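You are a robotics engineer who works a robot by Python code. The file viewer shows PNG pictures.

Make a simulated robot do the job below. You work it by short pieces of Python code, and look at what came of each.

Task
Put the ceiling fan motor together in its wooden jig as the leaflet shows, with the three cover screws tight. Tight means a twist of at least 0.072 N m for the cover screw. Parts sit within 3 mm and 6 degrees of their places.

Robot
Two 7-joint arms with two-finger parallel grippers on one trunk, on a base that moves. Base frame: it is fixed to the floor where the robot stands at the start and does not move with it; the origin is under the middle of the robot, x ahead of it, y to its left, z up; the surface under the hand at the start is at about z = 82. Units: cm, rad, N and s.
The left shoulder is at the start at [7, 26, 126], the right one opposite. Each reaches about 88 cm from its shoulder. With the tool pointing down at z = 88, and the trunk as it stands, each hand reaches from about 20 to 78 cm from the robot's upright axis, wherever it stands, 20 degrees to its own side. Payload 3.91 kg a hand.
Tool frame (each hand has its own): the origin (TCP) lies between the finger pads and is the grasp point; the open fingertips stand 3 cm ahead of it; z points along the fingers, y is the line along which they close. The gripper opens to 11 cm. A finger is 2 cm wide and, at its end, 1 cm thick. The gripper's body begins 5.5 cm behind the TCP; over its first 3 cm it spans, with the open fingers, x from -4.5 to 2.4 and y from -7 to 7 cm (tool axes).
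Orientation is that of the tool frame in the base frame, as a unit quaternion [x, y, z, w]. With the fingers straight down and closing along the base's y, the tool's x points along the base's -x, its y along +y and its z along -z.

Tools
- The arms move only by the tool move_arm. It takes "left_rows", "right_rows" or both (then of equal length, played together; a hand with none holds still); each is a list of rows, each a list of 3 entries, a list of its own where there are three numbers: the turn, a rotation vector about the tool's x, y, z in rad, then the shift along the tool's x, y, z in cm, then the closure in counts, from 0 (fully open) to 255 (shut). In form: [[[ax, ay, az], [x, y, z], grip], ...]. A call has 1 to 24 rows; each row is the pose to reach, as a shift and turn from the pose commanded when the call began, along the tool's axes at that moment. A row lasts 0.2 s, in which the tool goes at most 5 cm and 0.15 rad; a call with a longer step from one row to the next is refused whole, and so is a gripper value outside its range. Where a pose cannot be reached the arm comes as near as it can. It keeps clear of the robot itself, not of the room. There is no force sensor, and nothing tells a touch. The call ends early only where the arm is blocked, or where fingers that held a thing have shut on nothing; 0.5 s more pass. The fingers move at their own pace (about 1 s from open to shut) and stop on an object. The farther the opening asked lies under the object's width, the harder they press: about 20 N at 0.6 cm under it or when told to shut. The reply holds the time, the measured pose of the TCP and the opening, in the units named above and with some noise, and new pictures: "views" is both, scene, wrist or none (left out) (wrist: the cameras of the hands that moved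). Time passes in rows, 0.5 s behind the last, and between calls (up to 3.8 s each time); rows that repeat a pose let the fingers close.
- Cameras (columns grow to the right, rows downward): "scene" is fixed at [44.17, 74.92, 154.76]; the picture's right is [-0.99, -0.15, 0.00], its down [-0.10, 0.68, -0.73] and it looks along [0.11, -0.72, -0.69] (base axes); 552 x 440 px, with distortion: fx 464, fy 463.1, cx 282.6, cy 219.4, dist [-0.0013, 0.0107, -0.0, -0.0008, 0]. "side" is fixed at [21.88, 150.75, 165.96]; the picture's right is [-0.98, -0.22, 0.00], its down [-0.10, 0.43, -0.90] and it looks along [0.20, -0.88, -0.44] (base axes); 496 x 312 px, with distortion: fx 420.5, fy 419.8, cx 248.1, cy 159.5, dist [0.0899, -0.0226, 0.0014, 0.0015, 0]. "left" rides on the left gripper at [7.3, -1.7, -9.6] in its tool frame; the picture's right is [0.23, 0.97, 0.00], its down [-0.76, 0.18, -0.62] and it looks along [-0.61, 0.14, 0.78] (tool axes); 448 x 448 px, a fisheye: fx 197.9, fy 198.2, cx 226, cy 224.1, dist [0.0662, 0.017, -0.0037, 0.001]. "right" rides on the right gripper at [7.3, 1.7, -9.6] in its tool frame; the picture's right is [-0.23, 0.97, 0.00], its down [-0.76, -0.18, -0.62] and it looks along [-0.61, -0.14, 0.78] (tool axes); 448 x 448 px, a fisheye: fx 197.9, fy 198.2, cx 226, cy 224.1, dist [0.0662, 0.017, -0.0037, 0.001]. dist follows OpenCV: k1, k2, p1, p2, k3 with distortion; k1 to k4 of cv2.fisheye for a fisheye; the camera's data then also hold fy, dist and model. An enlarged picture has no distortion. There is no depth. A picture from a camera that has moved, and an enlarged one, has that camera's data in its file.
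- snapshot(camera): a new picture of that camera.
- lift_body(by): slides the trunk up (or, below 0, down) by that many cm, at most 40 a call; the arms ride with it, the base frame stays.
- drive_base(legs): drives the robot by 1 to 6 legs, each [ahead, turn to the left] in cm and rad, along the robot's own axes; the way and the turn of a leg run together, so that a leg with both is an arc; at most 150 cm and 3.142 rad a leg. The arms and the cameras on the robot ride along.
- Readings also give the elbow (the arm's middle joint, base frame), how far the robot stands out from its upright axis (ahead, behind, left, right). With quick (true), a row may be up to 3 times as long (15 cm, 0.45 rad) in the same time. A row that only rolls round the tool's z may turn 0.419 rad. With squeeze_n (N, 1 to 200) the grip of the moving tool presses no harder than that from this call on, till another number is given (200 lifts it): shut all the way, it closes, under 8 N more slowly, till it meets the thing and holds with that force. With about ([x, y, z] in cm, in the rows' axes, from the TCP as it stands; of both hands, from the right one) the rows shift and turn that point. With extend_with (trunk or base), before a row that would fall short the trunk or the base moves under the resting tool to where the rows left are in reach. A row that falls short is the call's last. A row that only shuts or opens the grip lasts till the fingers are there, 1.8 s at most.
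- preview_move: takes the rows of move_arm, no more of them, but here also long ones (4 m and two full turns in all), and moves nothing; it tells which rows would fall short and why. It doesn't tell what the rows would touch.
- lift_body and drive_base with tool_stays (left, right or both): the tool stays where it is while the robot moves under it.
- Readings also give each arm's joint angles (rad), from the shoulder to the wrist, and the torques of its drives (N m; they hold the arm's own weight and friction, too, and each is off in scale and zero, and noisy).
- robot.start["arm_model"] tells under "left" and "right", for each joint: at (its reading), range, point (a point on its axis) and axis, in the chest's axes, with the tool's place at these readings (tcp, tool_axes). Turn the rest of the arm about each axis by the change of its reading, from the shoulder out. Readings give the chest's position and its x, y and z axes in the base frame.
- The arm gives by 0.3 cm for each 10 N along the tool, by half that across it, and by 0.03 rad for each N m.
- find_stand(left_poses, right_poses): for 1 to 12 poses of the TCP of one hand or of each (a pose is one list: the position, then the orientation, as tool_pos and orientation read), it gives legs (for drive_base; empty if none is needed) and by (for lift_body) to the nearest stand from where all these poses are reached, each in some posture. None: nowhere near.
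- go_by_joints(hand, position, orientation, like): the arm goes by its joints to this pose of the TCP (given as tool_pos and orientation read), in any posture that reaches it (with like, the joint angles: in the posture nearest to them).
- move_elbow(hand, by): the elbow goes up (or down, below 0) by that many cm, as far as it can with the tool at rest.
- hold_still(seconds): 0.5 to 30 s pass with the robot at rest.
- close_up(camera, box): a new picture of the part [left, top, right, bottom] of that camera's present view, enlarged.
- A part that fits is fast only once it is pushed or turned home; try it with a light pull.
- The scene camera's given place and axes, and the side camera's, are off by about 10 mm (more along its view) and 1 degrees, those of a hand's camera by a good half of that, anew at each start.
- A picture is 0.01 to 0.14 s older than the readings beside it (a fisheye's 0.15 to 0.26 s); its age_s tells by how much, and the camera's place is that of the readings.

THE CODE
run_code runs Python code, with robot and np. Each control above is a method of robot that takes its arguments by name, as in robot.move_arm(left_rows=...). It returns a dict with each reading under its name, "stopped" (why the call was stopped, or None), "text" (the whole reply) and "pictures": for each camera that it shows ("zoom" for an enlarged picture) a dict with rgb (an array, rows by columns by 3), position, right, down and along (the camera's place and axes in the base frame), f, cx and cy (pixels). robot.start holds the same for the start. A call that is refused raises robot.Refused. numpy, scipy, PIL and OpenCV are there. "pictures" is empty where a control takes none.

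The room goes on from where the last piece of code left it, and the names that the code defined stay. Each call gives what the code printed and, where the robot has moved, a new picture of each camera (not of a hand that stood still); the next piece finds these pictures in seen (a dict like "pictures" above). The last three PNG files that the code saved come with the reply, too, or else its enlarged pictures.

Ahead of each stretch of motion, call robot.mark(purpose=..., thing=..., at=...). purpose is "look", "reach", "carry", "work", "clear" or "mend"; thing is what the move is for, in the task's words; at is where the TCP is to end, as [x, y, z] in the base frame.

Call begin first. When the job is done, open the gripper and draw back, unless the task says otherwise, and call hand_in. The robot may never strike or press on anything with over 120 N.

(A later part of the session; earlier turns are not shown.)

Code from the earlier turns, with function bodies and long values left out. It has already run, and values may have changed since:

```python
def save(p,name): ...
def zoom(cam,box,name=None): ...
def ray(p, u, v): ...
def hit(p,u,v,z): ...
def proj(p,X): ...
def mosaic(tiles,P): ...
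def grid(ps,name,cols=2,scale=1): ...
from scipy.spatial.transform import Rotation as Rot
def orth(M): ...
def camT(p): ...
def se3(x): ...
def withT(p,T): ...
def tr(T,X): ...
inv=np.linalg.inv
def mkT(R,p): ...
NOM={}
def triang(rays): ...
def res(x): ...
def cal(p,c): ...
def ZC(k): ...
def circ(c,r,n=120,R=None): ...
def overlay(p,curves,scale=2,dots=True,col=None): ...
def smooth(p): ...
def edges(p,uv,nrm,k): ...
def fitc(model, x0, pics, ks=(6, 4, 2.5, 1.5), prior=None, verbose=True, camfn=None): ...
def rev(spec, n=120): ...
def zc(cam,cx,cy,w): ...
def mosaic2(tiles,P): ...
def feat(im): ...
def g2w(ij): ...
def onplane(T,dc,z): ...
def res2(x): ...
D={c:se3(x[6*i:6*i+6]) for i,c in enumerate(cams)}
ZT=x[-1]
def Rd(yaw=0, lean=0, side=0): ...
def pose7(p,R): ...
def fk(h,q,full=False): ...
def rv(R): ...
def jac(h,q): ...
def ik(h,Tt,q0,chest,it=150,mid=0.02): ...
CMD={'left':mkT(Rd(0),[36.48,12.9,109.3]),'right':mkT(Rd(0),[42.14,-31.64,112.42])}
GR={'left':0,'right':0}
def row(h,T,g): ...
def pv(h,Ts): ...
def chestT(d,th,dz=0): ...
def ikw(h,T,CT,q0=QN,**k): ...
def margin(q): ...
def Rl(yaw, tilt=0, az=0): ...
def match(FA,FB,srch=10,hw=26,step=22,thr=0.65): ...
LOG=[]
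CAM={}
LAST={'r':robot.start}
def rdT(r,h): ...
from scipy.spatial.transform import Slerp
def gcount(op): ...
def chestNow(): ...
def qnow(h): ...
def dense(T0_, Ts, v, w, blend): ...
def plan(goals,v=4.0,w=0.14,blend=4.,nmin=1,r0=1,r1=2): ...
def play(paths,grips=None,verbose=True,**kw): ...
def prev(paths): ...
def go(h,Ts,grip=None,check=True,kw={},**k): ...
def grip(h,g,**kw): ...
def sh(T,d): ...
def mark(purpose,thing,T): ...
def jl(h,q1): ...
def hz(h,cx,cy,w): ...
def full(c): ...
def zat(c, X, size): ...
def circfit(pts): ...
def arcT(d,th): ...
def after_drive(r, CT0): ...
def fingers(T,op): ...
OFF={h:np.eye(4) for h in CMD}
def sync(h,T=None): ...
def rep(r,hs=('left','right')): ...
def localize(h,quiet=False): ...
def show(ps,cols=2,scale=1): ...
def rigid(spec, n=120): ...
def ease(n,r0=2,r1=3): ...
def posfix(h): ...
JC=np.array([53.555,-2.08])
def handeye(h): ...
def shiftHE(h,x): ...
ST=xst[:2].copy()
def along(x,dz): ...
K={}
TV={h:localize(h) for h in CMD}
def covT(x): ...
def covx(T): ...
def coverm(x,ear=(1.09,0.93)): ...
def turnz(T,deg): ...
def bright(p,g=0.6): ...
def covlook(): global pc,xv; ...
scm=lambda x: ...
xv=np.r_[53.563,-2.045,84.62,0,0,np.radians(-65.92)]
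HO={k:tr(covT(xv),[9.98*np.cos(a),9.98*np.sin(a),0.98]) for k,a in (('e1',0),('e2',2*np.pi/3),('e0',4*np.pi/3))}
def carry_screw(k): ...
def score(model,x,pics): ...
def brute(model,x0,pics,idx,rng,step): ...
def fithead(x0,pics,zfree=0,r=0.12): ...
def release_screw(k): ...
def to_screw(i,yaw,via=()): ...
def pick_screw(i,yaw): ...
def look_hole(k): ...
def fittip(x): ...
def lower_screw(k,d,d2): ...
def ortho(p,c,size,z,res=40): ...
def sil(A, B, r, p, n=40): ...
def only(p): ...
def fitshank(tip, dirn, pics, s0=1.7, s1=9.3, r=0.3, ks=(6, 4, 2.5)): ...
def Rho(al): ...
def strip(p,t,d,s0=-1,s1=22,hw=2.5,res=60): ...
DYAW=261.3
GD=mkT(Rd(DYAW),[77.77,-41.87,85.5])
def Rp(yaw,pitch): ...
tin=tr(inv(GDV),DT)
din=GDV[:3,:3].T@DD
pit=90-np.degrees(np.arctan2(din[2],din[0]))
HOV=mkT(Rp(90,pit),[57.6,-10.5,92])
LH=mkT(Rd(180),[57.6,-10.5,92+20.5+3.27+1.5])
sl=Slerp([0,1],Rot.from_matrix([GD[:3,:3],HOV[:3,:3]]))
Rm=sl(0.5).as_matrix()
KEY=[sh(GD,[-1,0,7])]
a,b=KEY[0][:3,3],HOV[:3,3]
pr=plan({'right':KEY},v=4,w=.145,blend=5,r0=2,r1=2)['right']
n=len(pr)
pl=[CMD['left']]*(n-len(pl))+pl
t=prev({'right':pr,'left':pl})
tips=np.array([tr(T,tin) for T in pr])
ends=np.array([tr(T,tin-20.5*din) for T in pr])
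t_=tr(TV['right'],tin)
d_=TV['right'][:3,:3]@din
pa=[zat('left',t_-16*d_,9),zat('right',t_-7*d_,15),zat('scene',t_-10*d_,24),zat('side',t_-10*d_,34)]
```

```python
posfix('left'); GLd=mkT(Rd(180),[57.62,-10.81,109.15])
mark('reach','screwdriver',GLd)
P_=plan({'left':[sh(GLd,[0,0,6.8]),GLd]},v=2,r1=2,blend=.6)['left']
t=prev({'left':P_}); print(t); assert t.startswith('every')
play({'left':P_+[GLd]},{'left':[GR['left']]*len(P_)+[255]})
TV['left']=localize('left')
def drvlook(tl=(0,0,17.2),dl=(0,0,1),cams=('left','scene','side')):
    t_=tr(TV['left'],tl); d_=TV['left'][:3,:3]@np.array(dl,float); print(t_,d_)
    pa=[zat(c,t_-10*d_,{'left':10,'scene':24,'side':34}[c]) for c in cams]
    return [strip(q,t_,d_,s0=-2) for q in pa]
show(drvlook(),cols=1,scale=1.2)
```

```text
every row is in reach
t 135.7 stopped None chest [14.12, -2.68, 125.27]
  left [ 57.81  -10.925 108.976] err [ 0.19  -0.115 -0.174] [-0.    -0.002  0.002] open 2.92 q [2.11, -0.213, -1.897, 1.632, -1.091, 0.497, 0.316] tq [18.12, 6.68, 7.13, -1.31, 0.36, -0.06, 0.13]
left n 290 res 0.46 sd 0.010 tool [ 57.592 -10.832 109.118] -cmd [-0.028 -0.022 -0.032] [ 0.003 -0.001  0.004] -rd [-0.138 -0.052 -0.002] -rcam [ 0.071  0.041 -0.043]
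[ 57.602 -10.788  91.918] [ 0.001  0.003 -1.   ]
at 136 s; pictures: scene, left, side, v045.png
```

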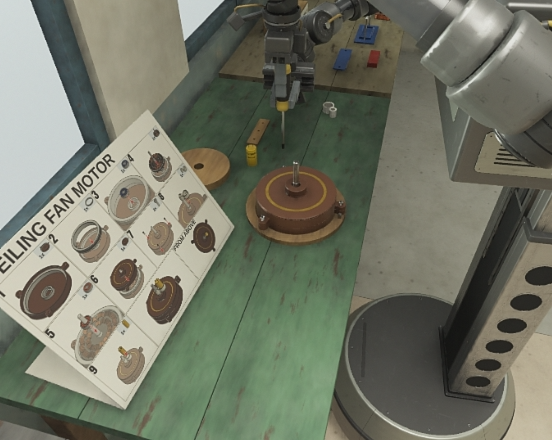

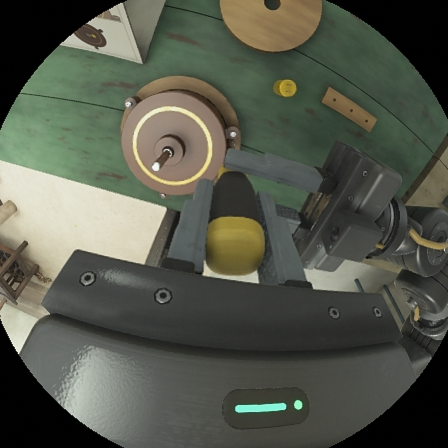

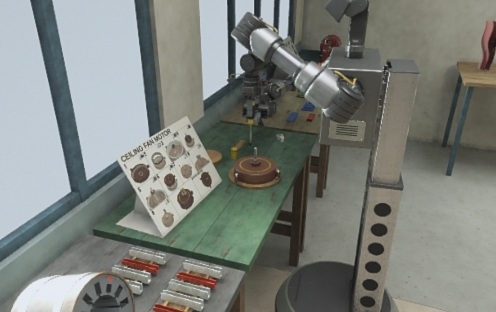

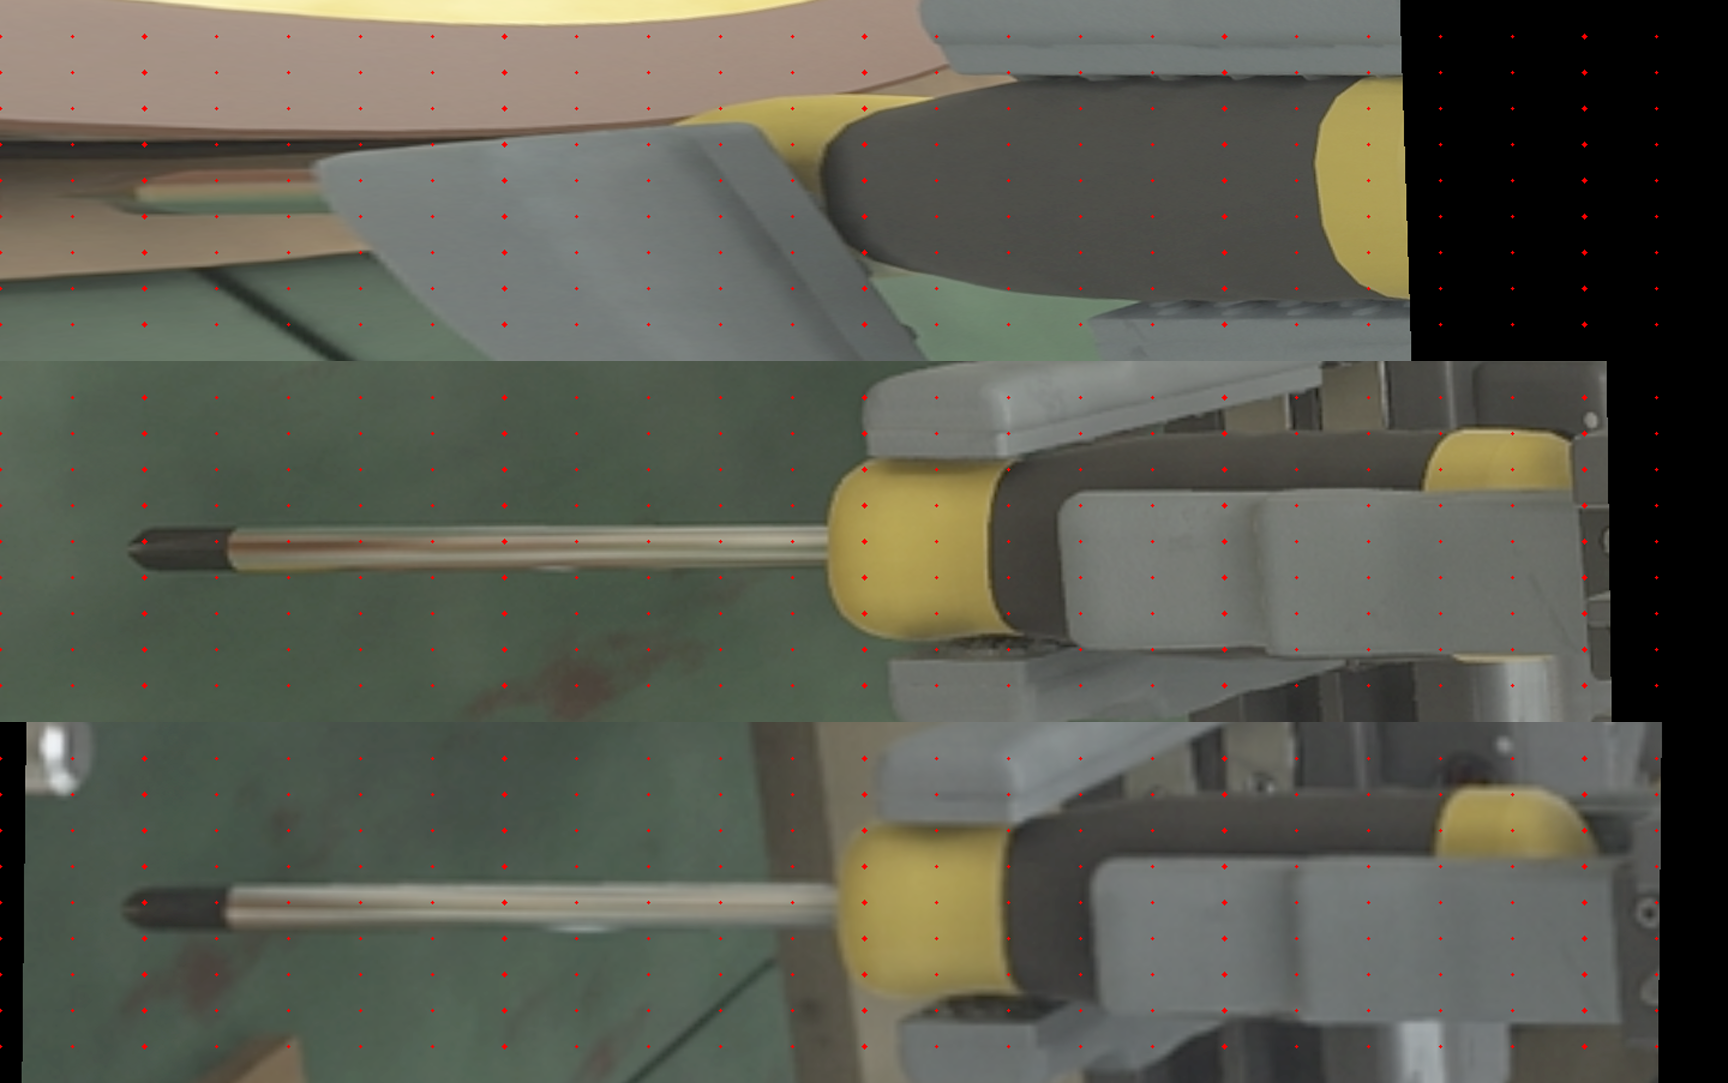

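```python
HOVR=CMD['right'].copy(); HOVL=CMD['left'].copy()
WR=mkT(Rp(90,62),[58.5,-21,103.3]); mark('clear','screwdriver',WR)
grip('right',gcount(4.8),verbose=False)
go('right',[sh(CMD['right'],[0,-3,0]),WR],v=2.2,blend=1.5)
TV['left']=localize('left')
try: TV['right']=localize('right')
except Exception as ex:
    print(ex); TV['right']=OFF['right']@rdT(LAST['r'],'right'); CAM['right']=TV['right']@NOM['right']@D['right']
t_=tr(TV['left'],[0,0,17.4]); d_=TV['left'][:3,2]
pa=[zat('left',t_-5*d_,5),zat('right',t_-5*d_,13),zat('scene',t_-5*d_,14),zat('side',t_-5*d_,20)]
show([strip(q,t_,d_,s0=-1.5,s1=11,hw=1,res=140) for q in pa],cols=1)
show([zat(c,t_-0.7*d_,2.5) for c in ('left','right','scene')]+[ortho(zat('left',HO[k]+[0,0,.8],2),HO[k][:2],(1.6,1.6),86.35,res=280) for k in ('e1','e2','e0')]+[ortho(K['in_'+k],HO[k][:2],(1.6,1.6),86.4,res=280) for k in ('e1','e2','e0')],cols=3,scale=1.1)
```

```text
t 138.3 stopped None chest [14.11, -2.7, 125.27]
  right [ 58.61  -21.143 103.258] err [ 0.11  -0.143 -0.042] [ 0.003 -0.006 -0.002] open 4.74 q [1.159, 1.08, -1.326, 2.066, -0.646, 0.398, 1.045] tq [16.82, 3.62, 8.84, 1.5, 1.49, 0.4, 0.05]
left n 359 res 0.50 sd 0.008 tool [ 57.501 -10.861 109.078] -cmd [-0.119 -0.051 -0.072] [ 0.001 -0.001  0.003] -rd [-0.119  0.039  0.008] -rcam [ 0.079 -0.018 -0.065]
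right n 28 res 0.48 sd 0.055 tool [ 58.51  -21.27  102.872] -cmd [ 0.01  -0.27  -0.428] [ 0.009 -0.001 -0.001] -rd [-0.02  -0.13  -0.068] -rcam [ 0.178 -0.118 -0.35 ]
at 138 s; pictures: scene, right, side, v046.png, v047.png
```

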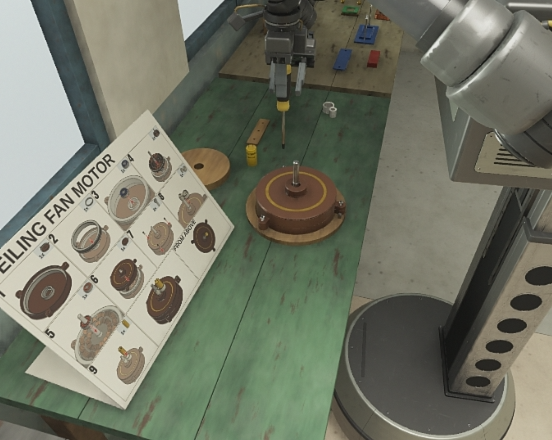

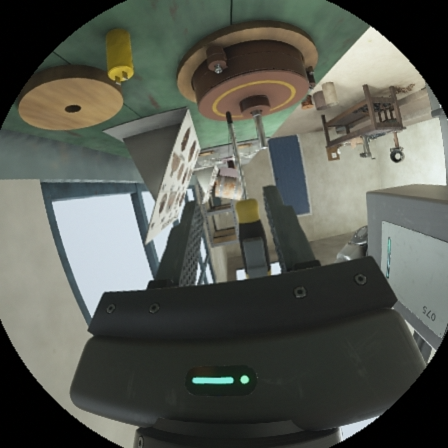

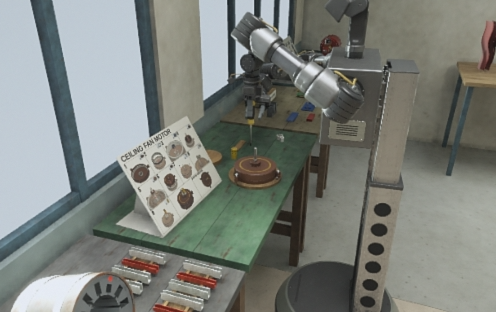

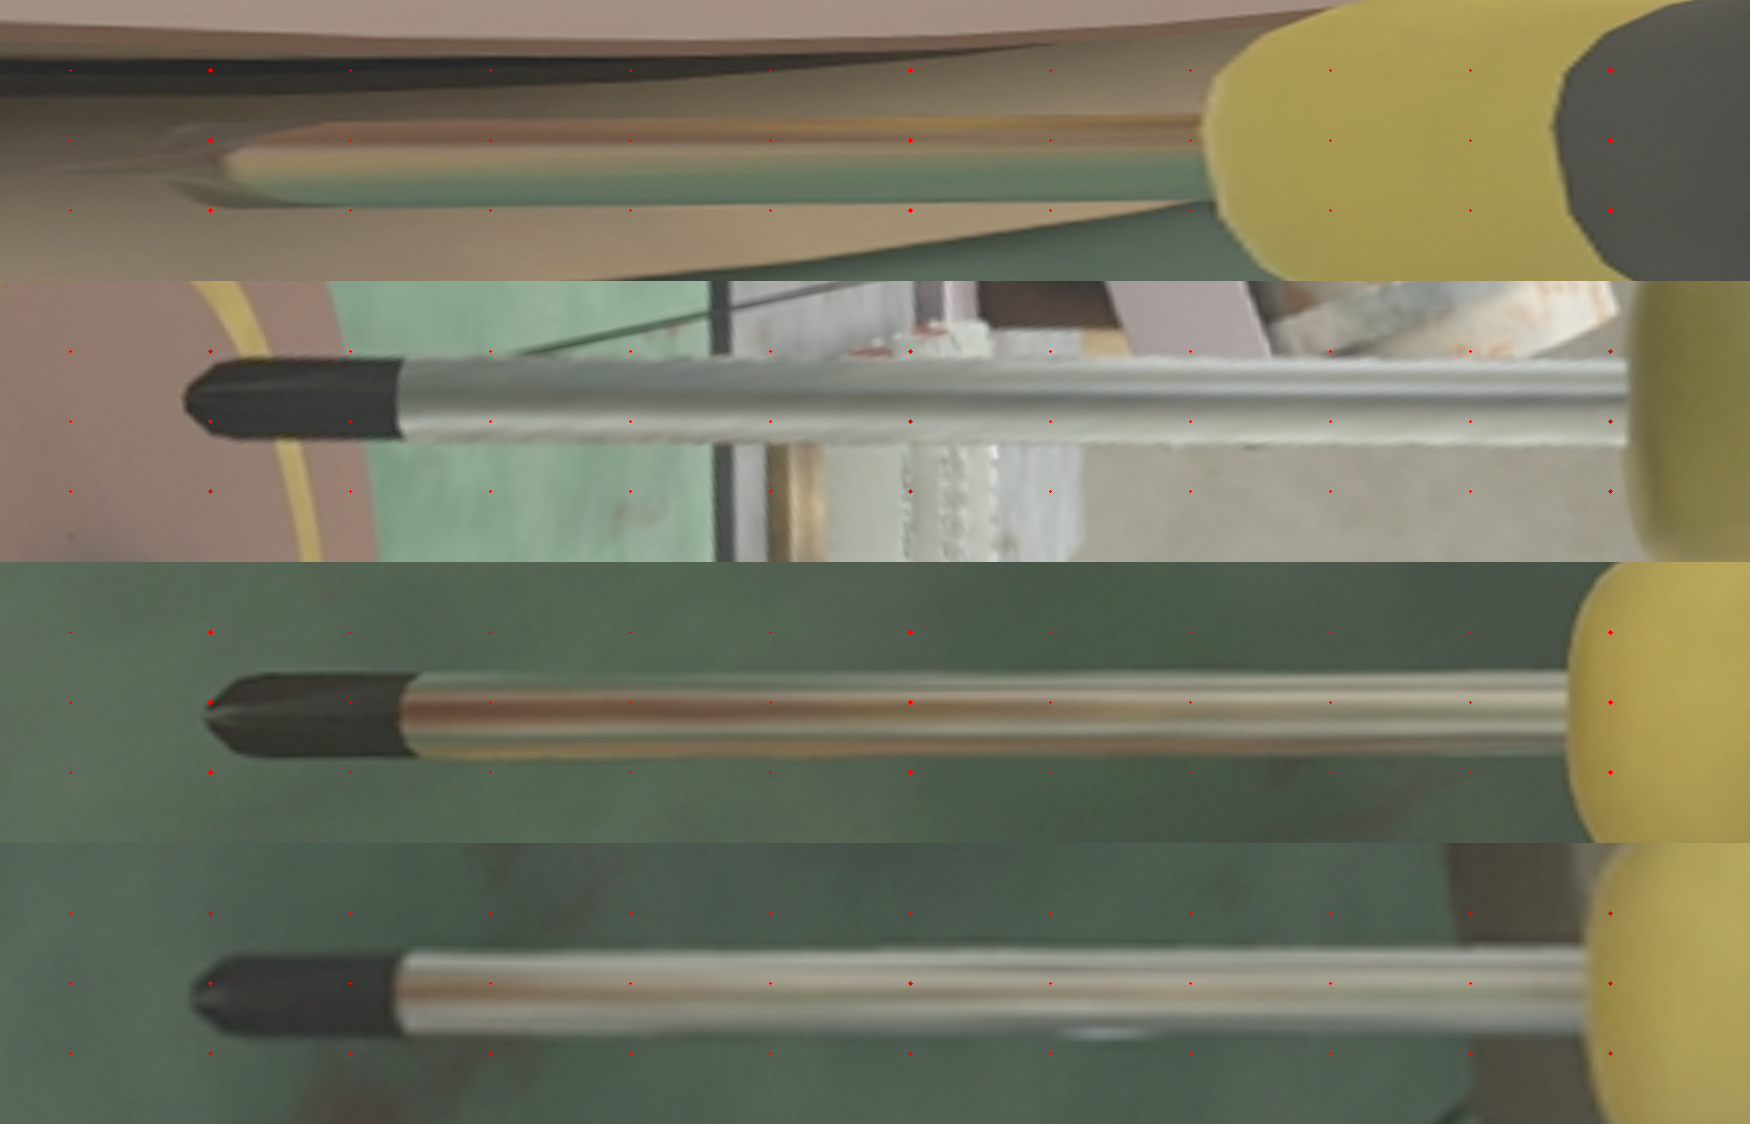

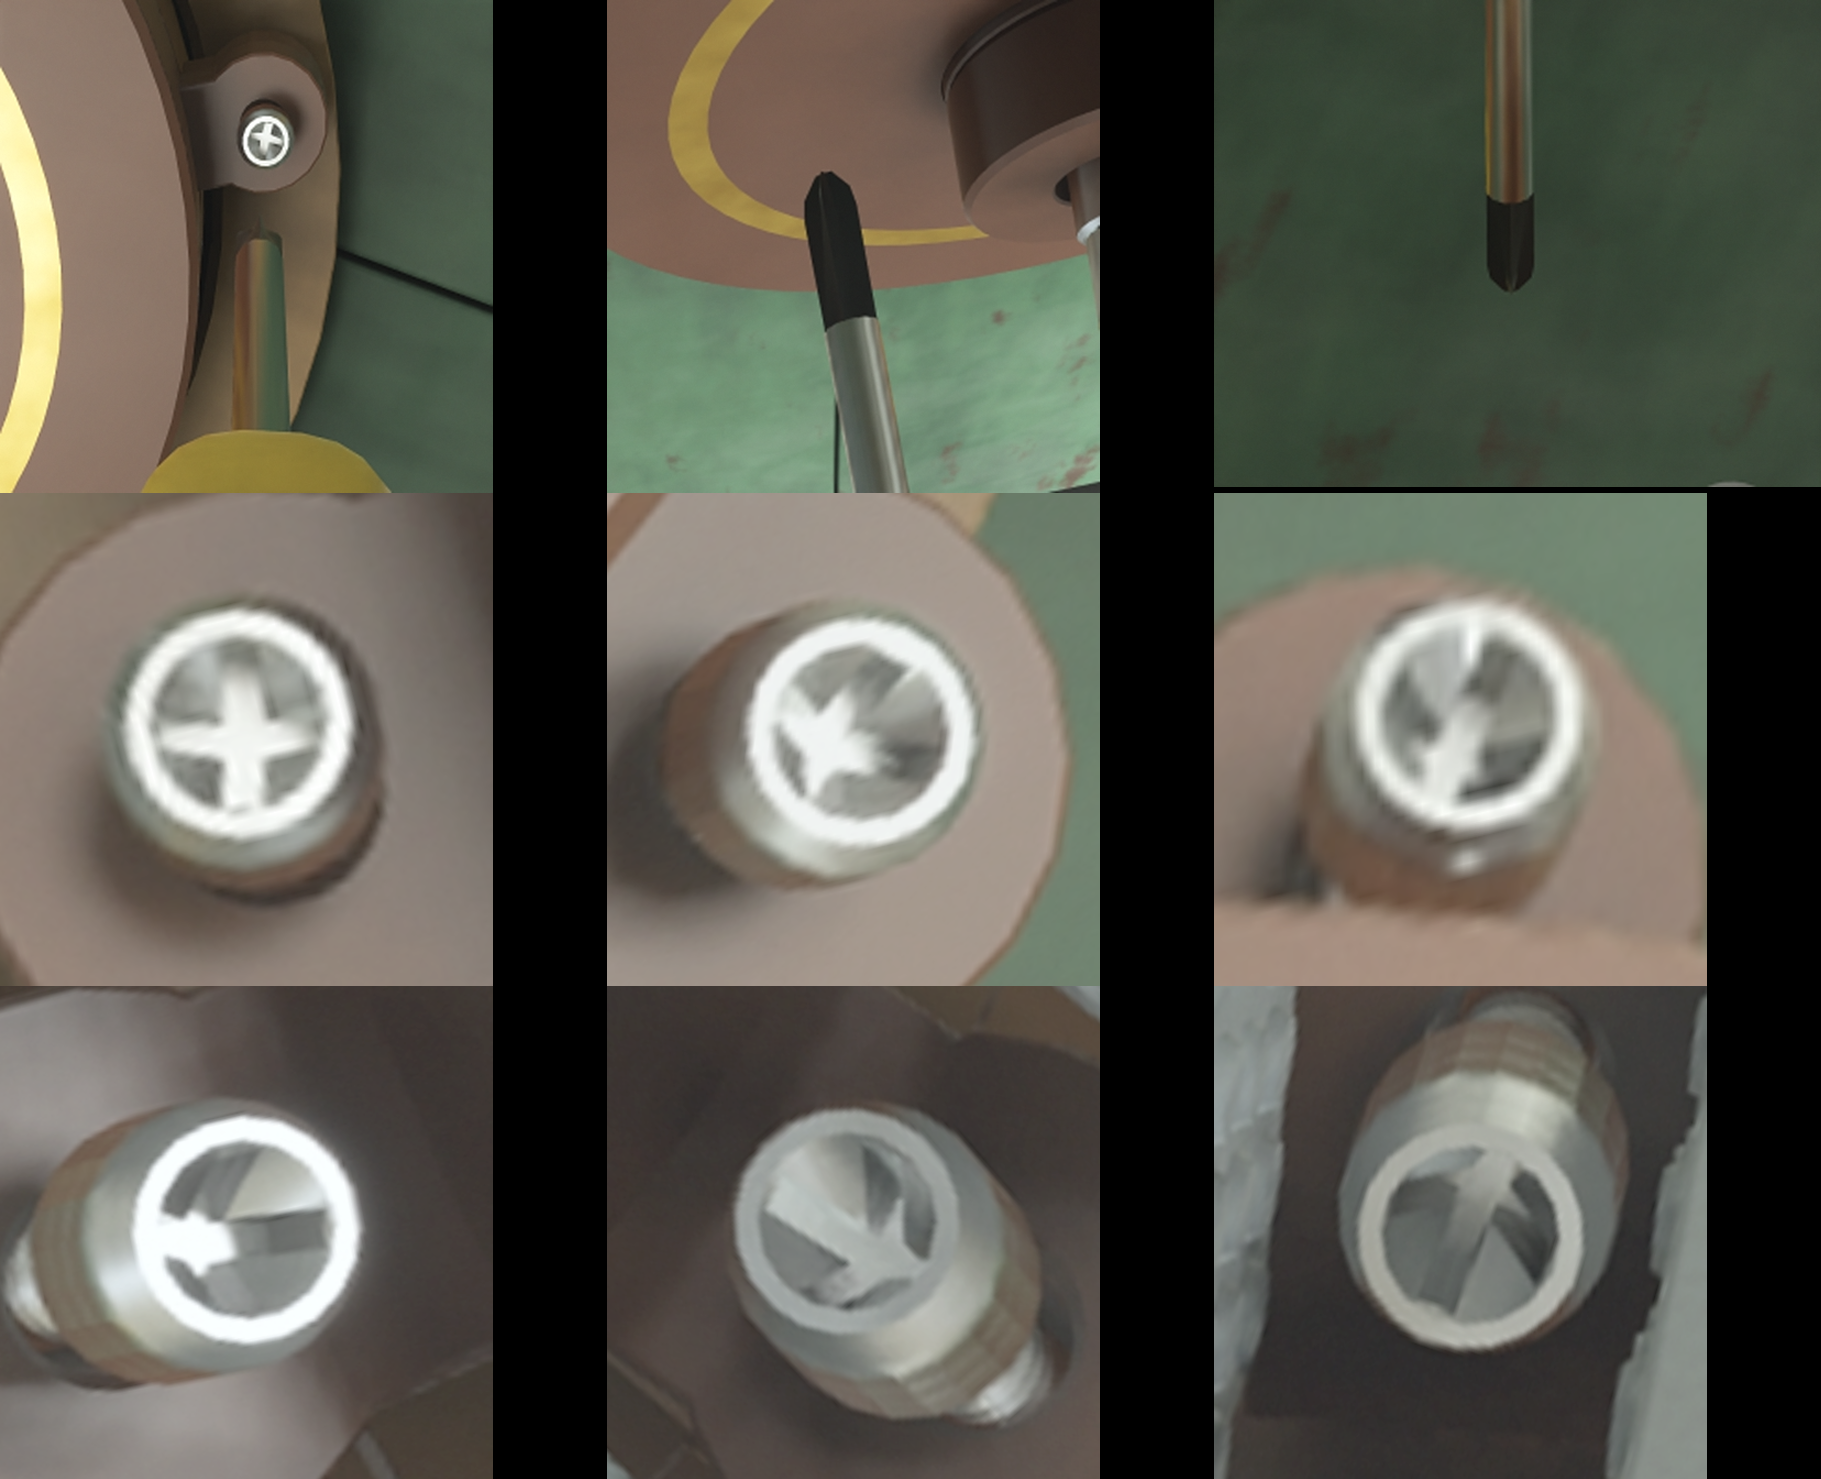

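```python
LOG[-1]['bad']=True
tipw=tr(TV['left'],[0.123,0.146,17.53]); rootw=tr(TV['left'],[0.10,0.10,7.53])
TIPC=tr(inv(CAM['left']),tipw); ROOTC=tr(inv(CAM['left']),rootw)
xe=handeye('left')
shiftHE('left',np.r_[xe[:5],0]); TL_=tr(inv(TV['left']),tipw); print('tip in tool',TL_)
def yawof(T):
    return np.degrees(np.arctan2(-T[1,0],-T[0,0]))%360
def tipnow(): return tr(CAM['left'],TIPC)
def tipfix():
    # make the commanded tip the one seen in the pictures
    d=tipnow()-tr(CMD['left'],TL_); CMD['left'][:3,3]+=d; OFF['left'][:3,3]+=d; return d
def tipT(yaw,p):
    R=Rd(yaw); return mkT(R,np.array(p,float)-R@TL_)
print(tipfix())
HD={'e1':np.array([57.625,-11.165,86.4]),'e2':np.array([59.385,6.04,86.4]),'e0':np.array([43.62,-1.0,86.4])}
mark('reach','cover screw',tipT(268,HD['e1']))
go('left',[tipT(268,HD['e1']+[0,0,0.6])],w=.145,r1=2)
def dlook(k,cams=('left','right','scene'),quiet=False):
    TV['left']=localize('left',quiet=True); t_=tipnow(); d_=t_-tr(CAM['left'],ROOTC); d_/=np.linalg.norm(d_)
    print('tip',t_,'-cmd',t_-tr(CMD['left'],TL_),'-head',t_-HD[k],'dir',d_,'yaw %.1f'%yawof(TV['left']),'n',LOG[-1]['n'])
    pa=[zat(c,HD[k]+[0,0,.5],2.6) for c in cams]
    return t_,d_,pa
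t_,d_,pa=dlook('e1')
cv=[np.array([t_]),circ(t_-1.55*d_,0.3,24),circ(HD['e1'],0.365,30)]
show([overlay(q,cv,scale=1.4) for q in pa],cols=3)
```

```text
left 16 [-0.001  0.     0.001  0.069  0.022 -0.053 -0.08  -0.029 -0.027  0.001  0.001 -0.001 -0.001] 
 sd [0.    0.    0.002 0.032 0.032 0.171 0.037 0.036 0.169 0.    0.    0.002 0.001]
tip in tool [ 0.047  0.105 17.53 ]
[-0.03  -0.068 -0.072]
t 141.4 stopped None chest [14.11, -2.69, 125.25]
  left [ 57.709 -11.433 104.384] err [ 0.191 -0.225 -0.146] [0.    0.003 0.007] open 2.92 q [1.929, -0.218, -1.819, 1.593, -1.234, 0.344, 1.798] tq [19.39, 4.89, 6.76, -0.62, -0.15, 0.14, 0.07]
tip [ 57.622 -11.187  87.043] -cmd [-0.003 -0.022  0.043] -head [-0.003 -0.022  0.643] dir [ 0.002  0.003 -1.   ] yaw 267.9 n 285
at 141 s; pictures: scene, left, side, v048.png
```

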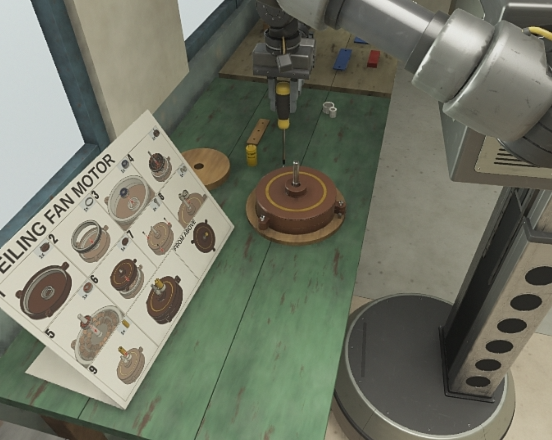

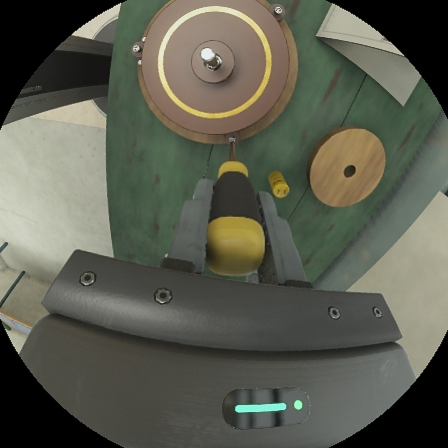

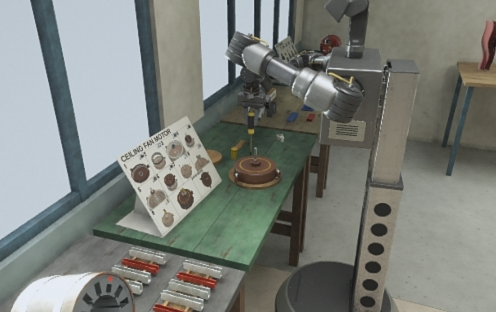

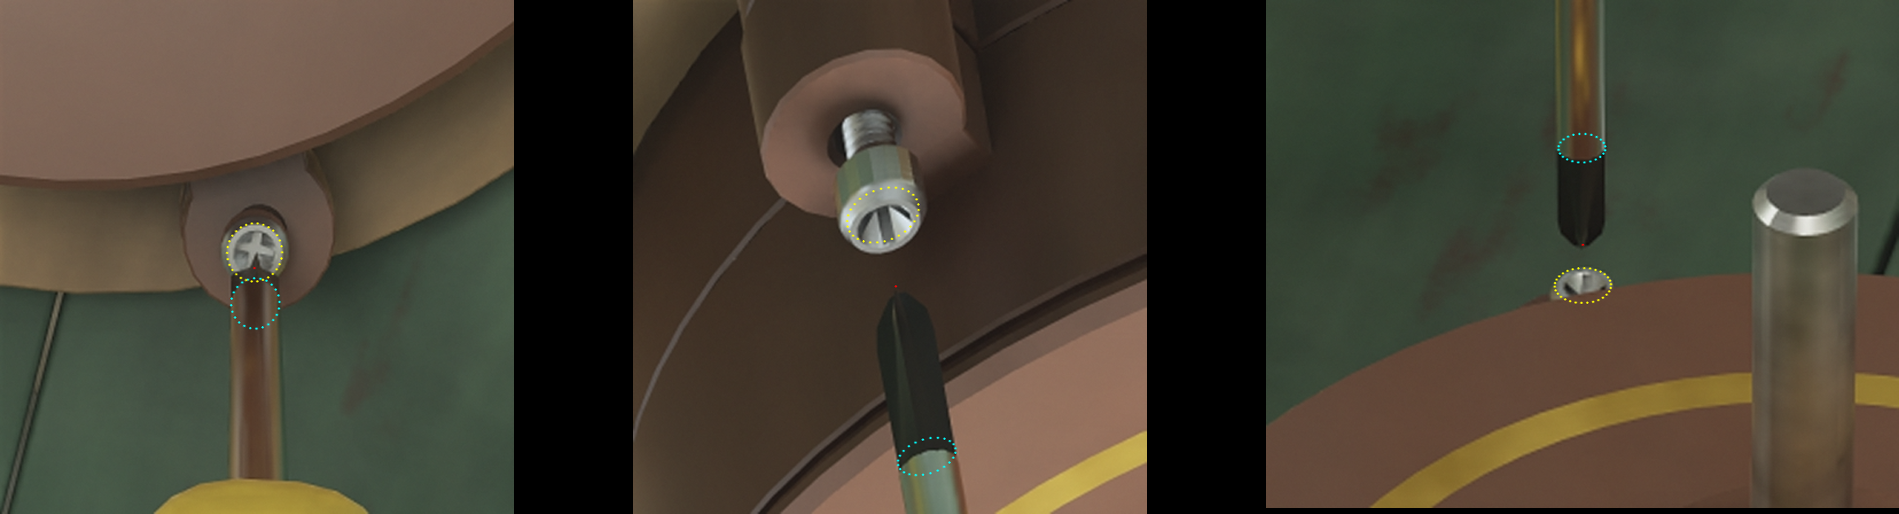

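```python
def refine_right():
    ps=[zat('right',[*JC,87],17),zat('right',HO['e1'],5),zat('right',[*ST,84],15)]; T=CAM['right'].copy()
    M=coverm(xv,ear=(1.0,.98))[:6]+[(circ([*JC,ZT+1.15],11.17),np.r_[JC,83],1),(circ([*JC,ZT],11.17),np.r_[JC,83],1)]
    x=fitc(lambda x:M,np.zeros(6),ps[:2],ks=(6,4,2.5),camfn=lambda x,j:withT(ps[j],T@se3(x)),prior=lambda x:list(x[:3]/0.002)+list(x[3:]/0.1))
    CAM['right']=T@se3(x); TV['right']=CAM['right']@inv(NOM['right']@D['right'])
refine_right()
YAW=[268.]
def roll(degs,dzs,verbose=True):
    # turn about the screwdriver's tip; degs: yaw changes (below 0 = clockwise from above), dzs: tip rise
    C=CMD['left']; t0=tr(C,TL_)
    rows=[[[0,0,float(-np.radians(a))],[0,0,float(-z)],255] for a,z in zip(degs,dzs)]
    r=robot.move_arm(left_rows=rows,about=[float(v) for v in TL_])
    R=C[:3,:3]@Rot.from_rotvec(rows[-1][0]).as_matrix(); CMD['left']=mkT(R,t0+C[:3,:3]@np.array(rows[-1][1])-R@TL_); YAW[0]+=degs[-1]
    rep(r,('left',))
    if r['stopped']: raise RuntimeError(r['stopped'])
def headz(k,p,z0):
    x=brute(scm,[*HD[k][:2],z0],[p],(2,),(.3,),(.02,))
    return fitc(scm,x,[p],ks=(2.5,2),prior=lambda y:list((y[:2]-HD[k][:2])*300),verbose=False)
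print(headz('e1',zat('right',HD['e1'],2.6),86.3))
mark('work','cover screw',tipT(268,HD['e1']-[0,0,.35]))
roll([0,-2,-5,-8,-8],[-.4,-.75,-1.0,-1.2,-1.2]); t_,d_,pa=dlook('e1')
roll([-8,-22,-40,-58,-74,-85,-90,-90],[0]*8); t_,d_,pb=dlook('e1'); print(headz('e1',pb[1],86.3))
show(pa+pb,cols=3,scale=1.3)
```

```text
n 543 med 0.48 [ 0.008 -0.002 -0.006  0.162  0.177  0.037]
[ 57.624 -11.165  86.484]
t 142.9 stopped None chest [13.97, -2.74, 125.25]
  left [ 57.709 -11.323 103.454] err [ 0.196 -0.13   0.124] [0.005 0.007 0.003] open 2.92 q [1.92, -0.225, -1.845, 1.592, -1.21, 0.339, 1.663] tq [17.75, 5.12, 5.7, 0.1, 0.1, -0.21, 0.12]
tip [ 57.641 -11.172  86.095] -cmd [ 0.016 -0.007  0.295] -head [ 0.016 -0.007 -0.305] dir [-0.004  0.005 -1.   ] yaw 260.1 n 287
t 144.9 stopped None chest [14.16, -2.64, 125.25]
  left [ 57.779 -11.343 103.514] err [ 0.182 -0.29   0.184] [0.002 0.002 0.004] open 2.92 q [2.066, -0.267, -2.04, 1.644, -0.932, 0.436, 0.199] tq [16.51, 5.35, 4.69, -0.83, 0.15, -0.05, 0.06]
tip [ 57.57  -11.185  86.075] -cmd [-0.055 -0.02   0.275] -head [-0.055 -0.02  -0.325] dir [ 0.002 -0.002 -1.   ] yaw 170.4 n 307
[ 57.633 -11.165  86.365]
at 145 s; pictures: scene, left, side, v049.png
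```

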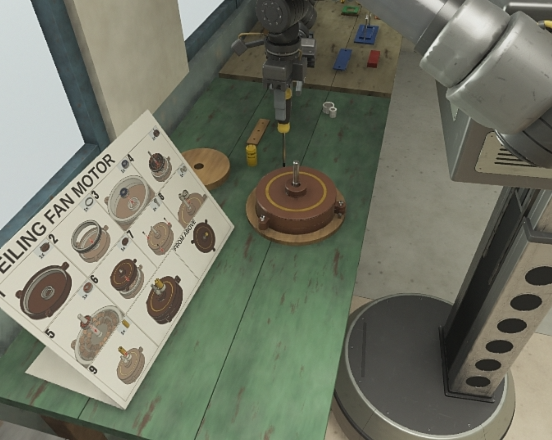

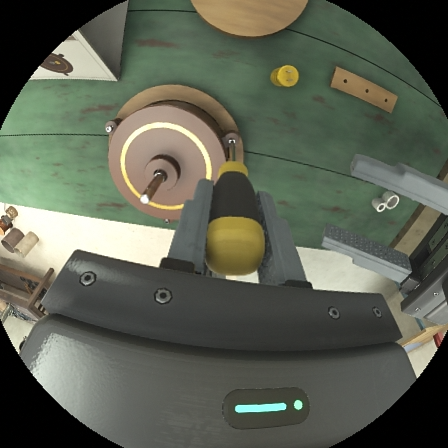

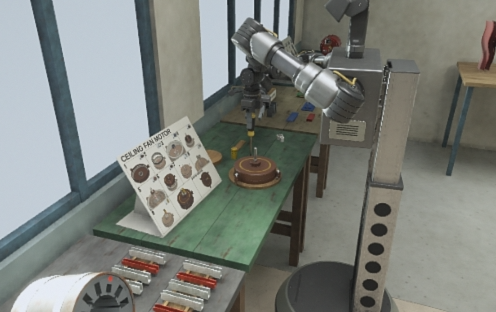

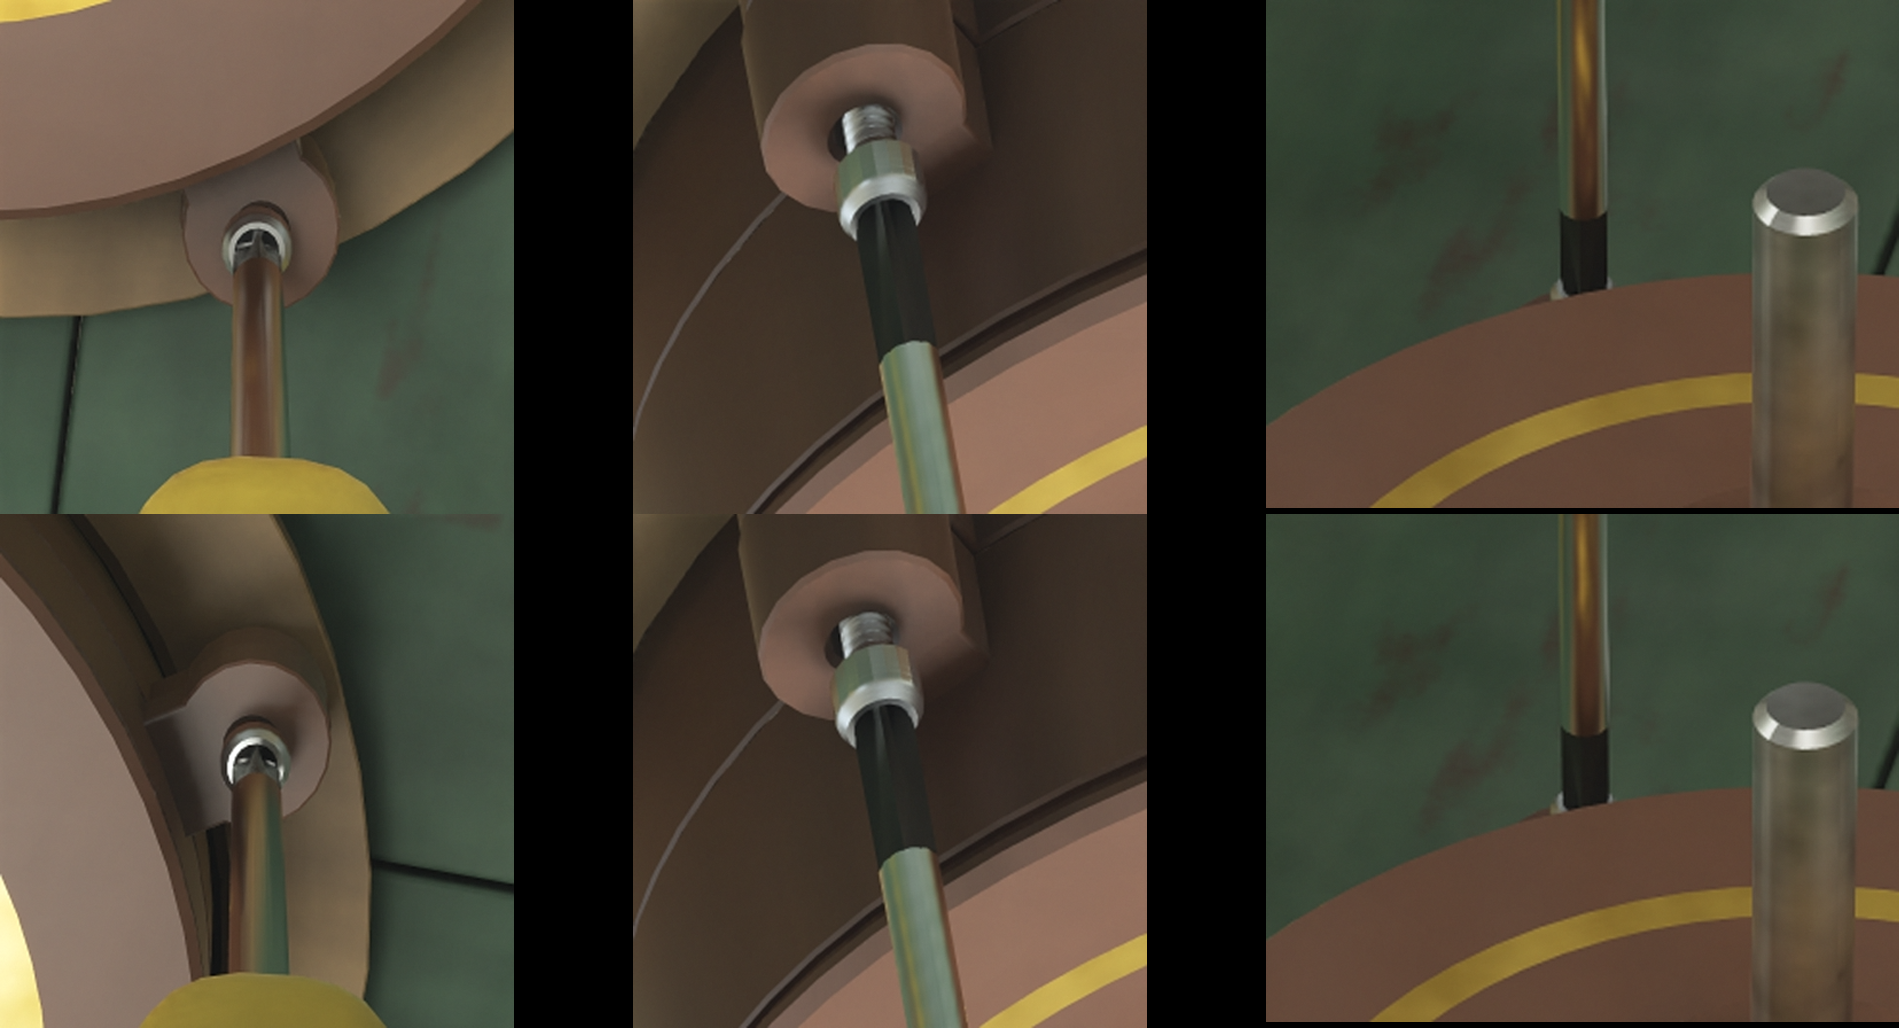

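```python
def prof(total,vmax=23.):
    n=2
    while True:
        sp=np.minimum(1,np.minimum((np.arange(n)+1)/2.,(n-np.arange(n))/2.))
        if sp.sum()*vmax>=abs(total): break
        n+=1
    return list(np.cumsum(sp)/sp.sum()*total)
def stroke(deg):
    a=prof(-deg); a.append(a[-1]); roll(a,[0]*len(a))
def windback(deg=270,sink=0.06):
    a=prof(deg); up=1.05
    roll([0,0]+a+[deg]*3,[.45,up]+[up]*len(a)+[.6,.2,-sink])
FR=[]
def snap(k,cams=('left','right')):
    t_,d_,pa=dlook(k,cams); FR.append(pa); return t_
stroke(160); snap('e1')
windback(); snap('e1')
assert abs(tipnow()[2]-86.04)<0.08
stroke(270); snap('e1')
show([f[0] for f in FR[-3:]]+[f[1] for f in FR[-3:]],cols=3,scale=1.3)
```

```text
t 147.0 stopped None chest [14.17, -2.65, 125.24]
  left [ 57.789 -11.503 103.504] err [ 0.1   -0.243  0.174] [ 0.005 -0.006  0.002] open 2.92 q [2.114, -0.295, -2.105, 1.651, -0.838, 0.461, -2.553] tq [17.68, 6.42, 4.84, -0.9, 0.11, 0.13, 0.14]
tip [ 57.633 -11.103  86.038] -cmd [0.008 0.062 0.238] -head [ 0.008  0.062 -0.362] dir [-0.004  0.007 -1.   ] yaw 10.6 n 279
t 150.8 stopped None chest [14.12, -2.6, 125.1]
  left [ 57.649 -11.423 103.454] err [ 0.12  -0.194  0.184] [ 0.004 -0.001  0.002] open 2.92 q [1.897, -0.222, -1.813, 1.59, -1.251, 0.312, 2.005] tq [17.84, 5.2, 5.94, 0.27, -0.16, -0.2, 0.16]
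tip [ 57.648 -11.17   86.097] -cmd [ 0.023 -0.005  0.357] -head [ 0.023 -0.005 -0.303] dir [ 0.005  0.005 -1.   ] yaw 280.1 n 269
t 153.8 stopped None chest [14.1, -2.56, 125.14]
  left [ 57.849 -11.333 103.454] err [ 0.16  -0.073  0.184] [-0.004  0.002  0.004] open 2.92 q [2.117, -0.29, -2.117, 1.653, -0.817, 0.468, -2.552] tq [17.14, 6.15, 4.03, -0.9, 0.08, -0.07, 0.09]
tip [ 57.646 -11.074  85.976] -cmd [0.021 0.091 0.236] -head [ 0.021  0.091 -0.424] dir [-0.006  0.006 -1.   ] yaw 13.9 n 266
at 154 s; pictures: scene, left, side, v050.png
```

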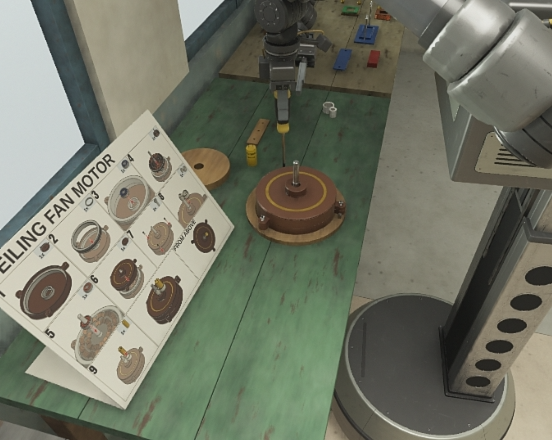

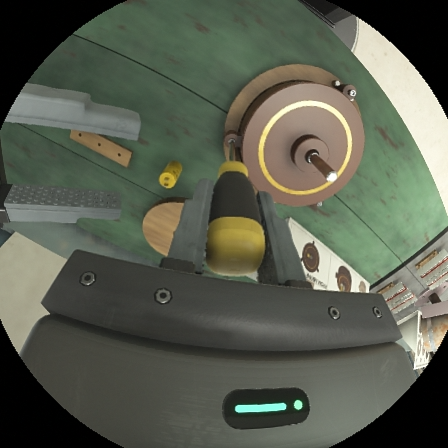

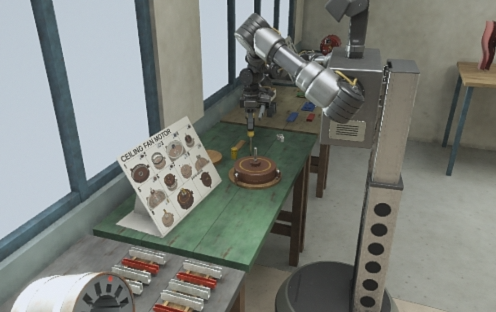

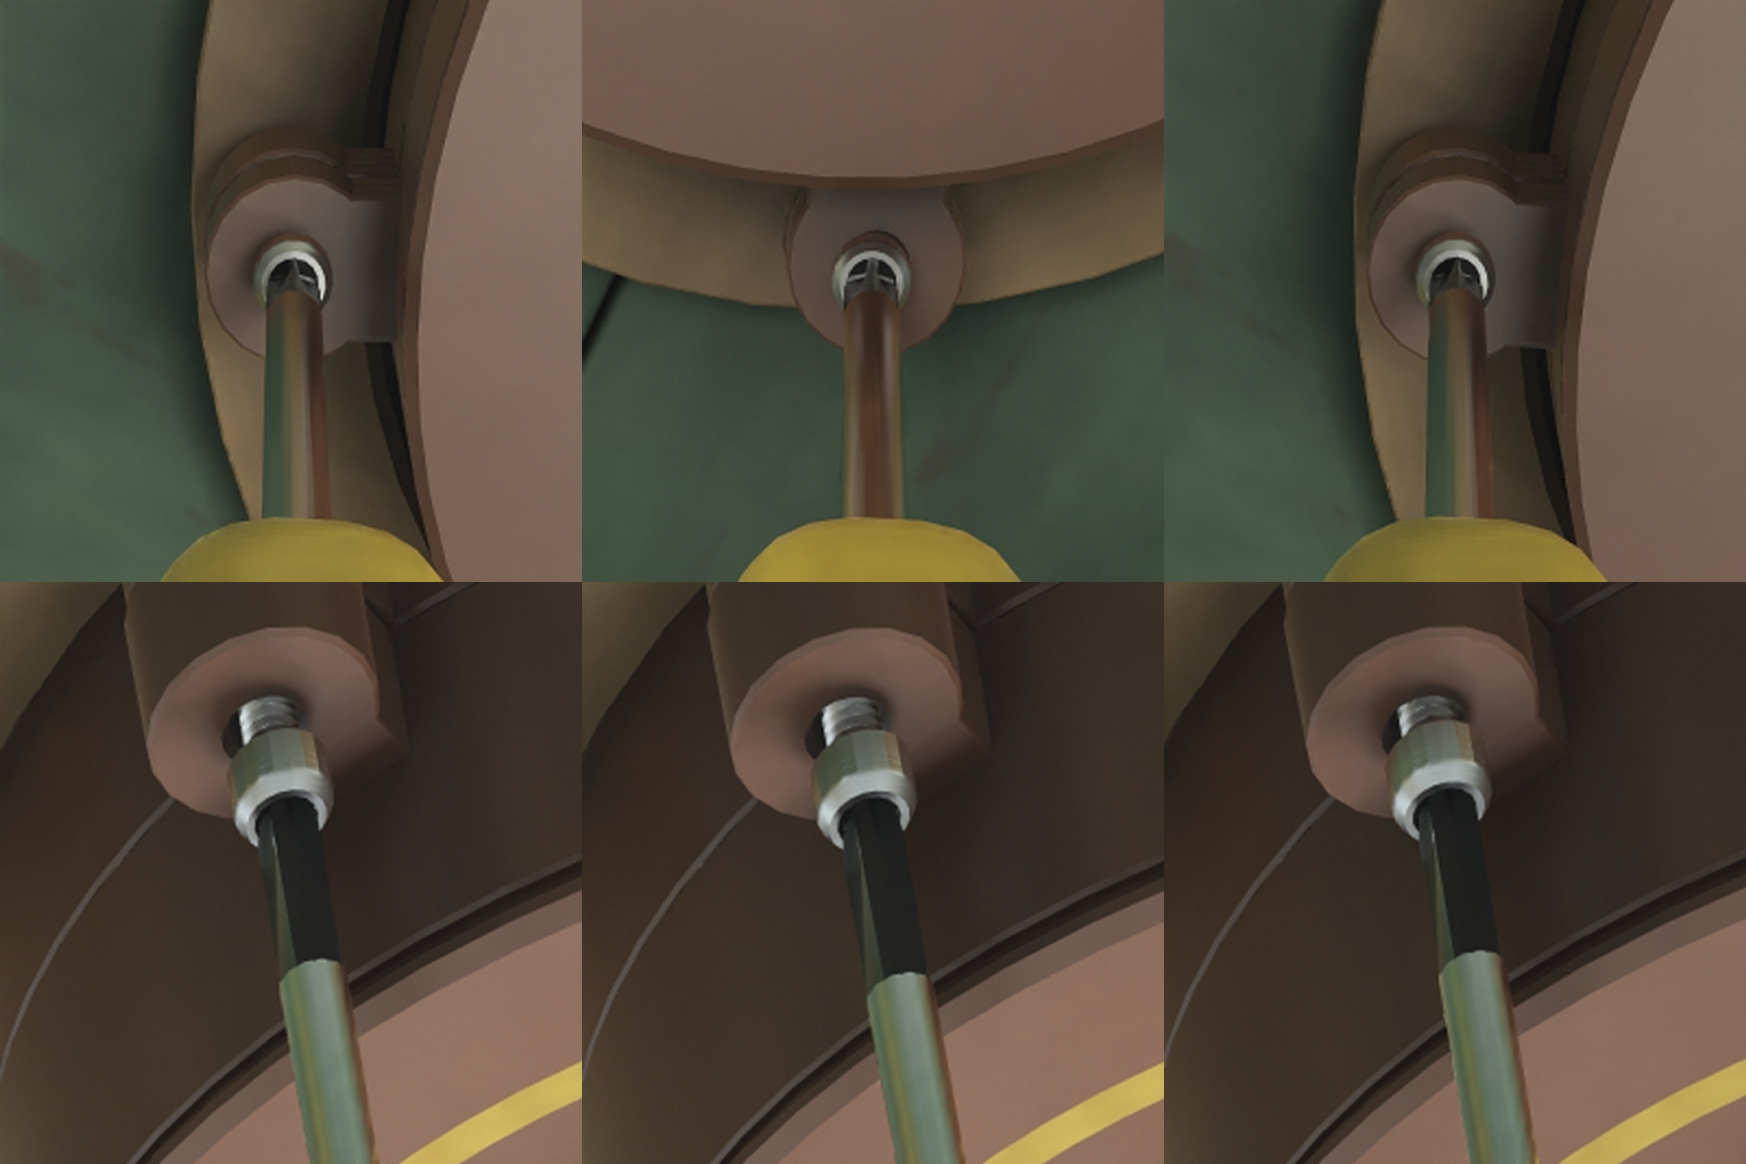

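```python
for i in range(2):
    z0=tipnow()[2]; windback(); stroke(270); snap('e1')
    if not 0.03<z0-tipnow()[2]<0.09: print('odd advance'); break
p=zat('right',HD['e1']-[0,0,.5],1.8)
show([f[1] for f in FR[-2:]]+[overlay(p,[circ([*HD['e1'][:2],85.6],0.45,40),circ([*HO['e1'][:2],85.6],1.0,40)],scale=1)],cols=3,scale=1.4)
```

```text
t 157.8 stopped None chest [14.1, -2.5, 125.22]
  left [ 57.659 -11.523 103.424] err [ 0.13  -0.294  0.214] [ 0.    -0.003  0.01 ] open 2.92 q [1.908, -0.223, -1.833, 1.593, -1.225, 0.319, 2.018] tq [17.84, 4.0, 5.59, 0.24, -0.14, 0.05, 0.14]
t 161.1 stopped None chest [14.23, -2.67, 125.23]
  left [ 57.899 -11.323 103.304] err [ 0.21  -0.063  0.094] [-0.     0.002  0.004] open 2.92 q [2.126, -0.297, -2.129, 1.653, -0.799, 0.473, -2.545] tq [17.09, 6.21, 4.63, -1.23, 0.16, 0.03, 0.09]
tip [ 57.665 -11.081  85.92 ] -cmd [0.04  0.084 0.24 ] -head [ 0.04   0.084 -0.48 ] dir [ 0.004  0.003 -1.   ] yaw 10.5 n 291
t 165.0 stopped None chest [14.14, -2.69, 125.33]
  left [ 57.529 -11.373 103.394] err [-0.    -0.144  0.244] [ 0.    -0.003  0.005] open 2.92 q [1.906, -0.223, -1.836, 1.597, -1.22, 0.318, 2.016] tq [17.76, 4.02, 5.4, 0.4, -0.08, 0.08, 0.12]
t 168.2 stopped None chest [14.14, -2.55, 125.22]
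  left [ 57.839 -11.413 103.214] err [ 0.15  -0.153  0.064] [ 0.002 -0.002  0.006] open 2.92 q [2.131, -0.302, -2.138, 1.656, -0.789, 0.473, -2.534] tq [16.52, 6.03, 4.34, -0.69, 0.27, 0.1, 0.08]
tip [ 57.691 -11.064  85.858] -cmd [0.066 0.101 0.238] -head [ 0.066  0.101 -0.542] dir [ 0.002  0.003 -1.   ] yaw 10.6 n 273
at 168 s; pictures: scene, side, v051.png
```

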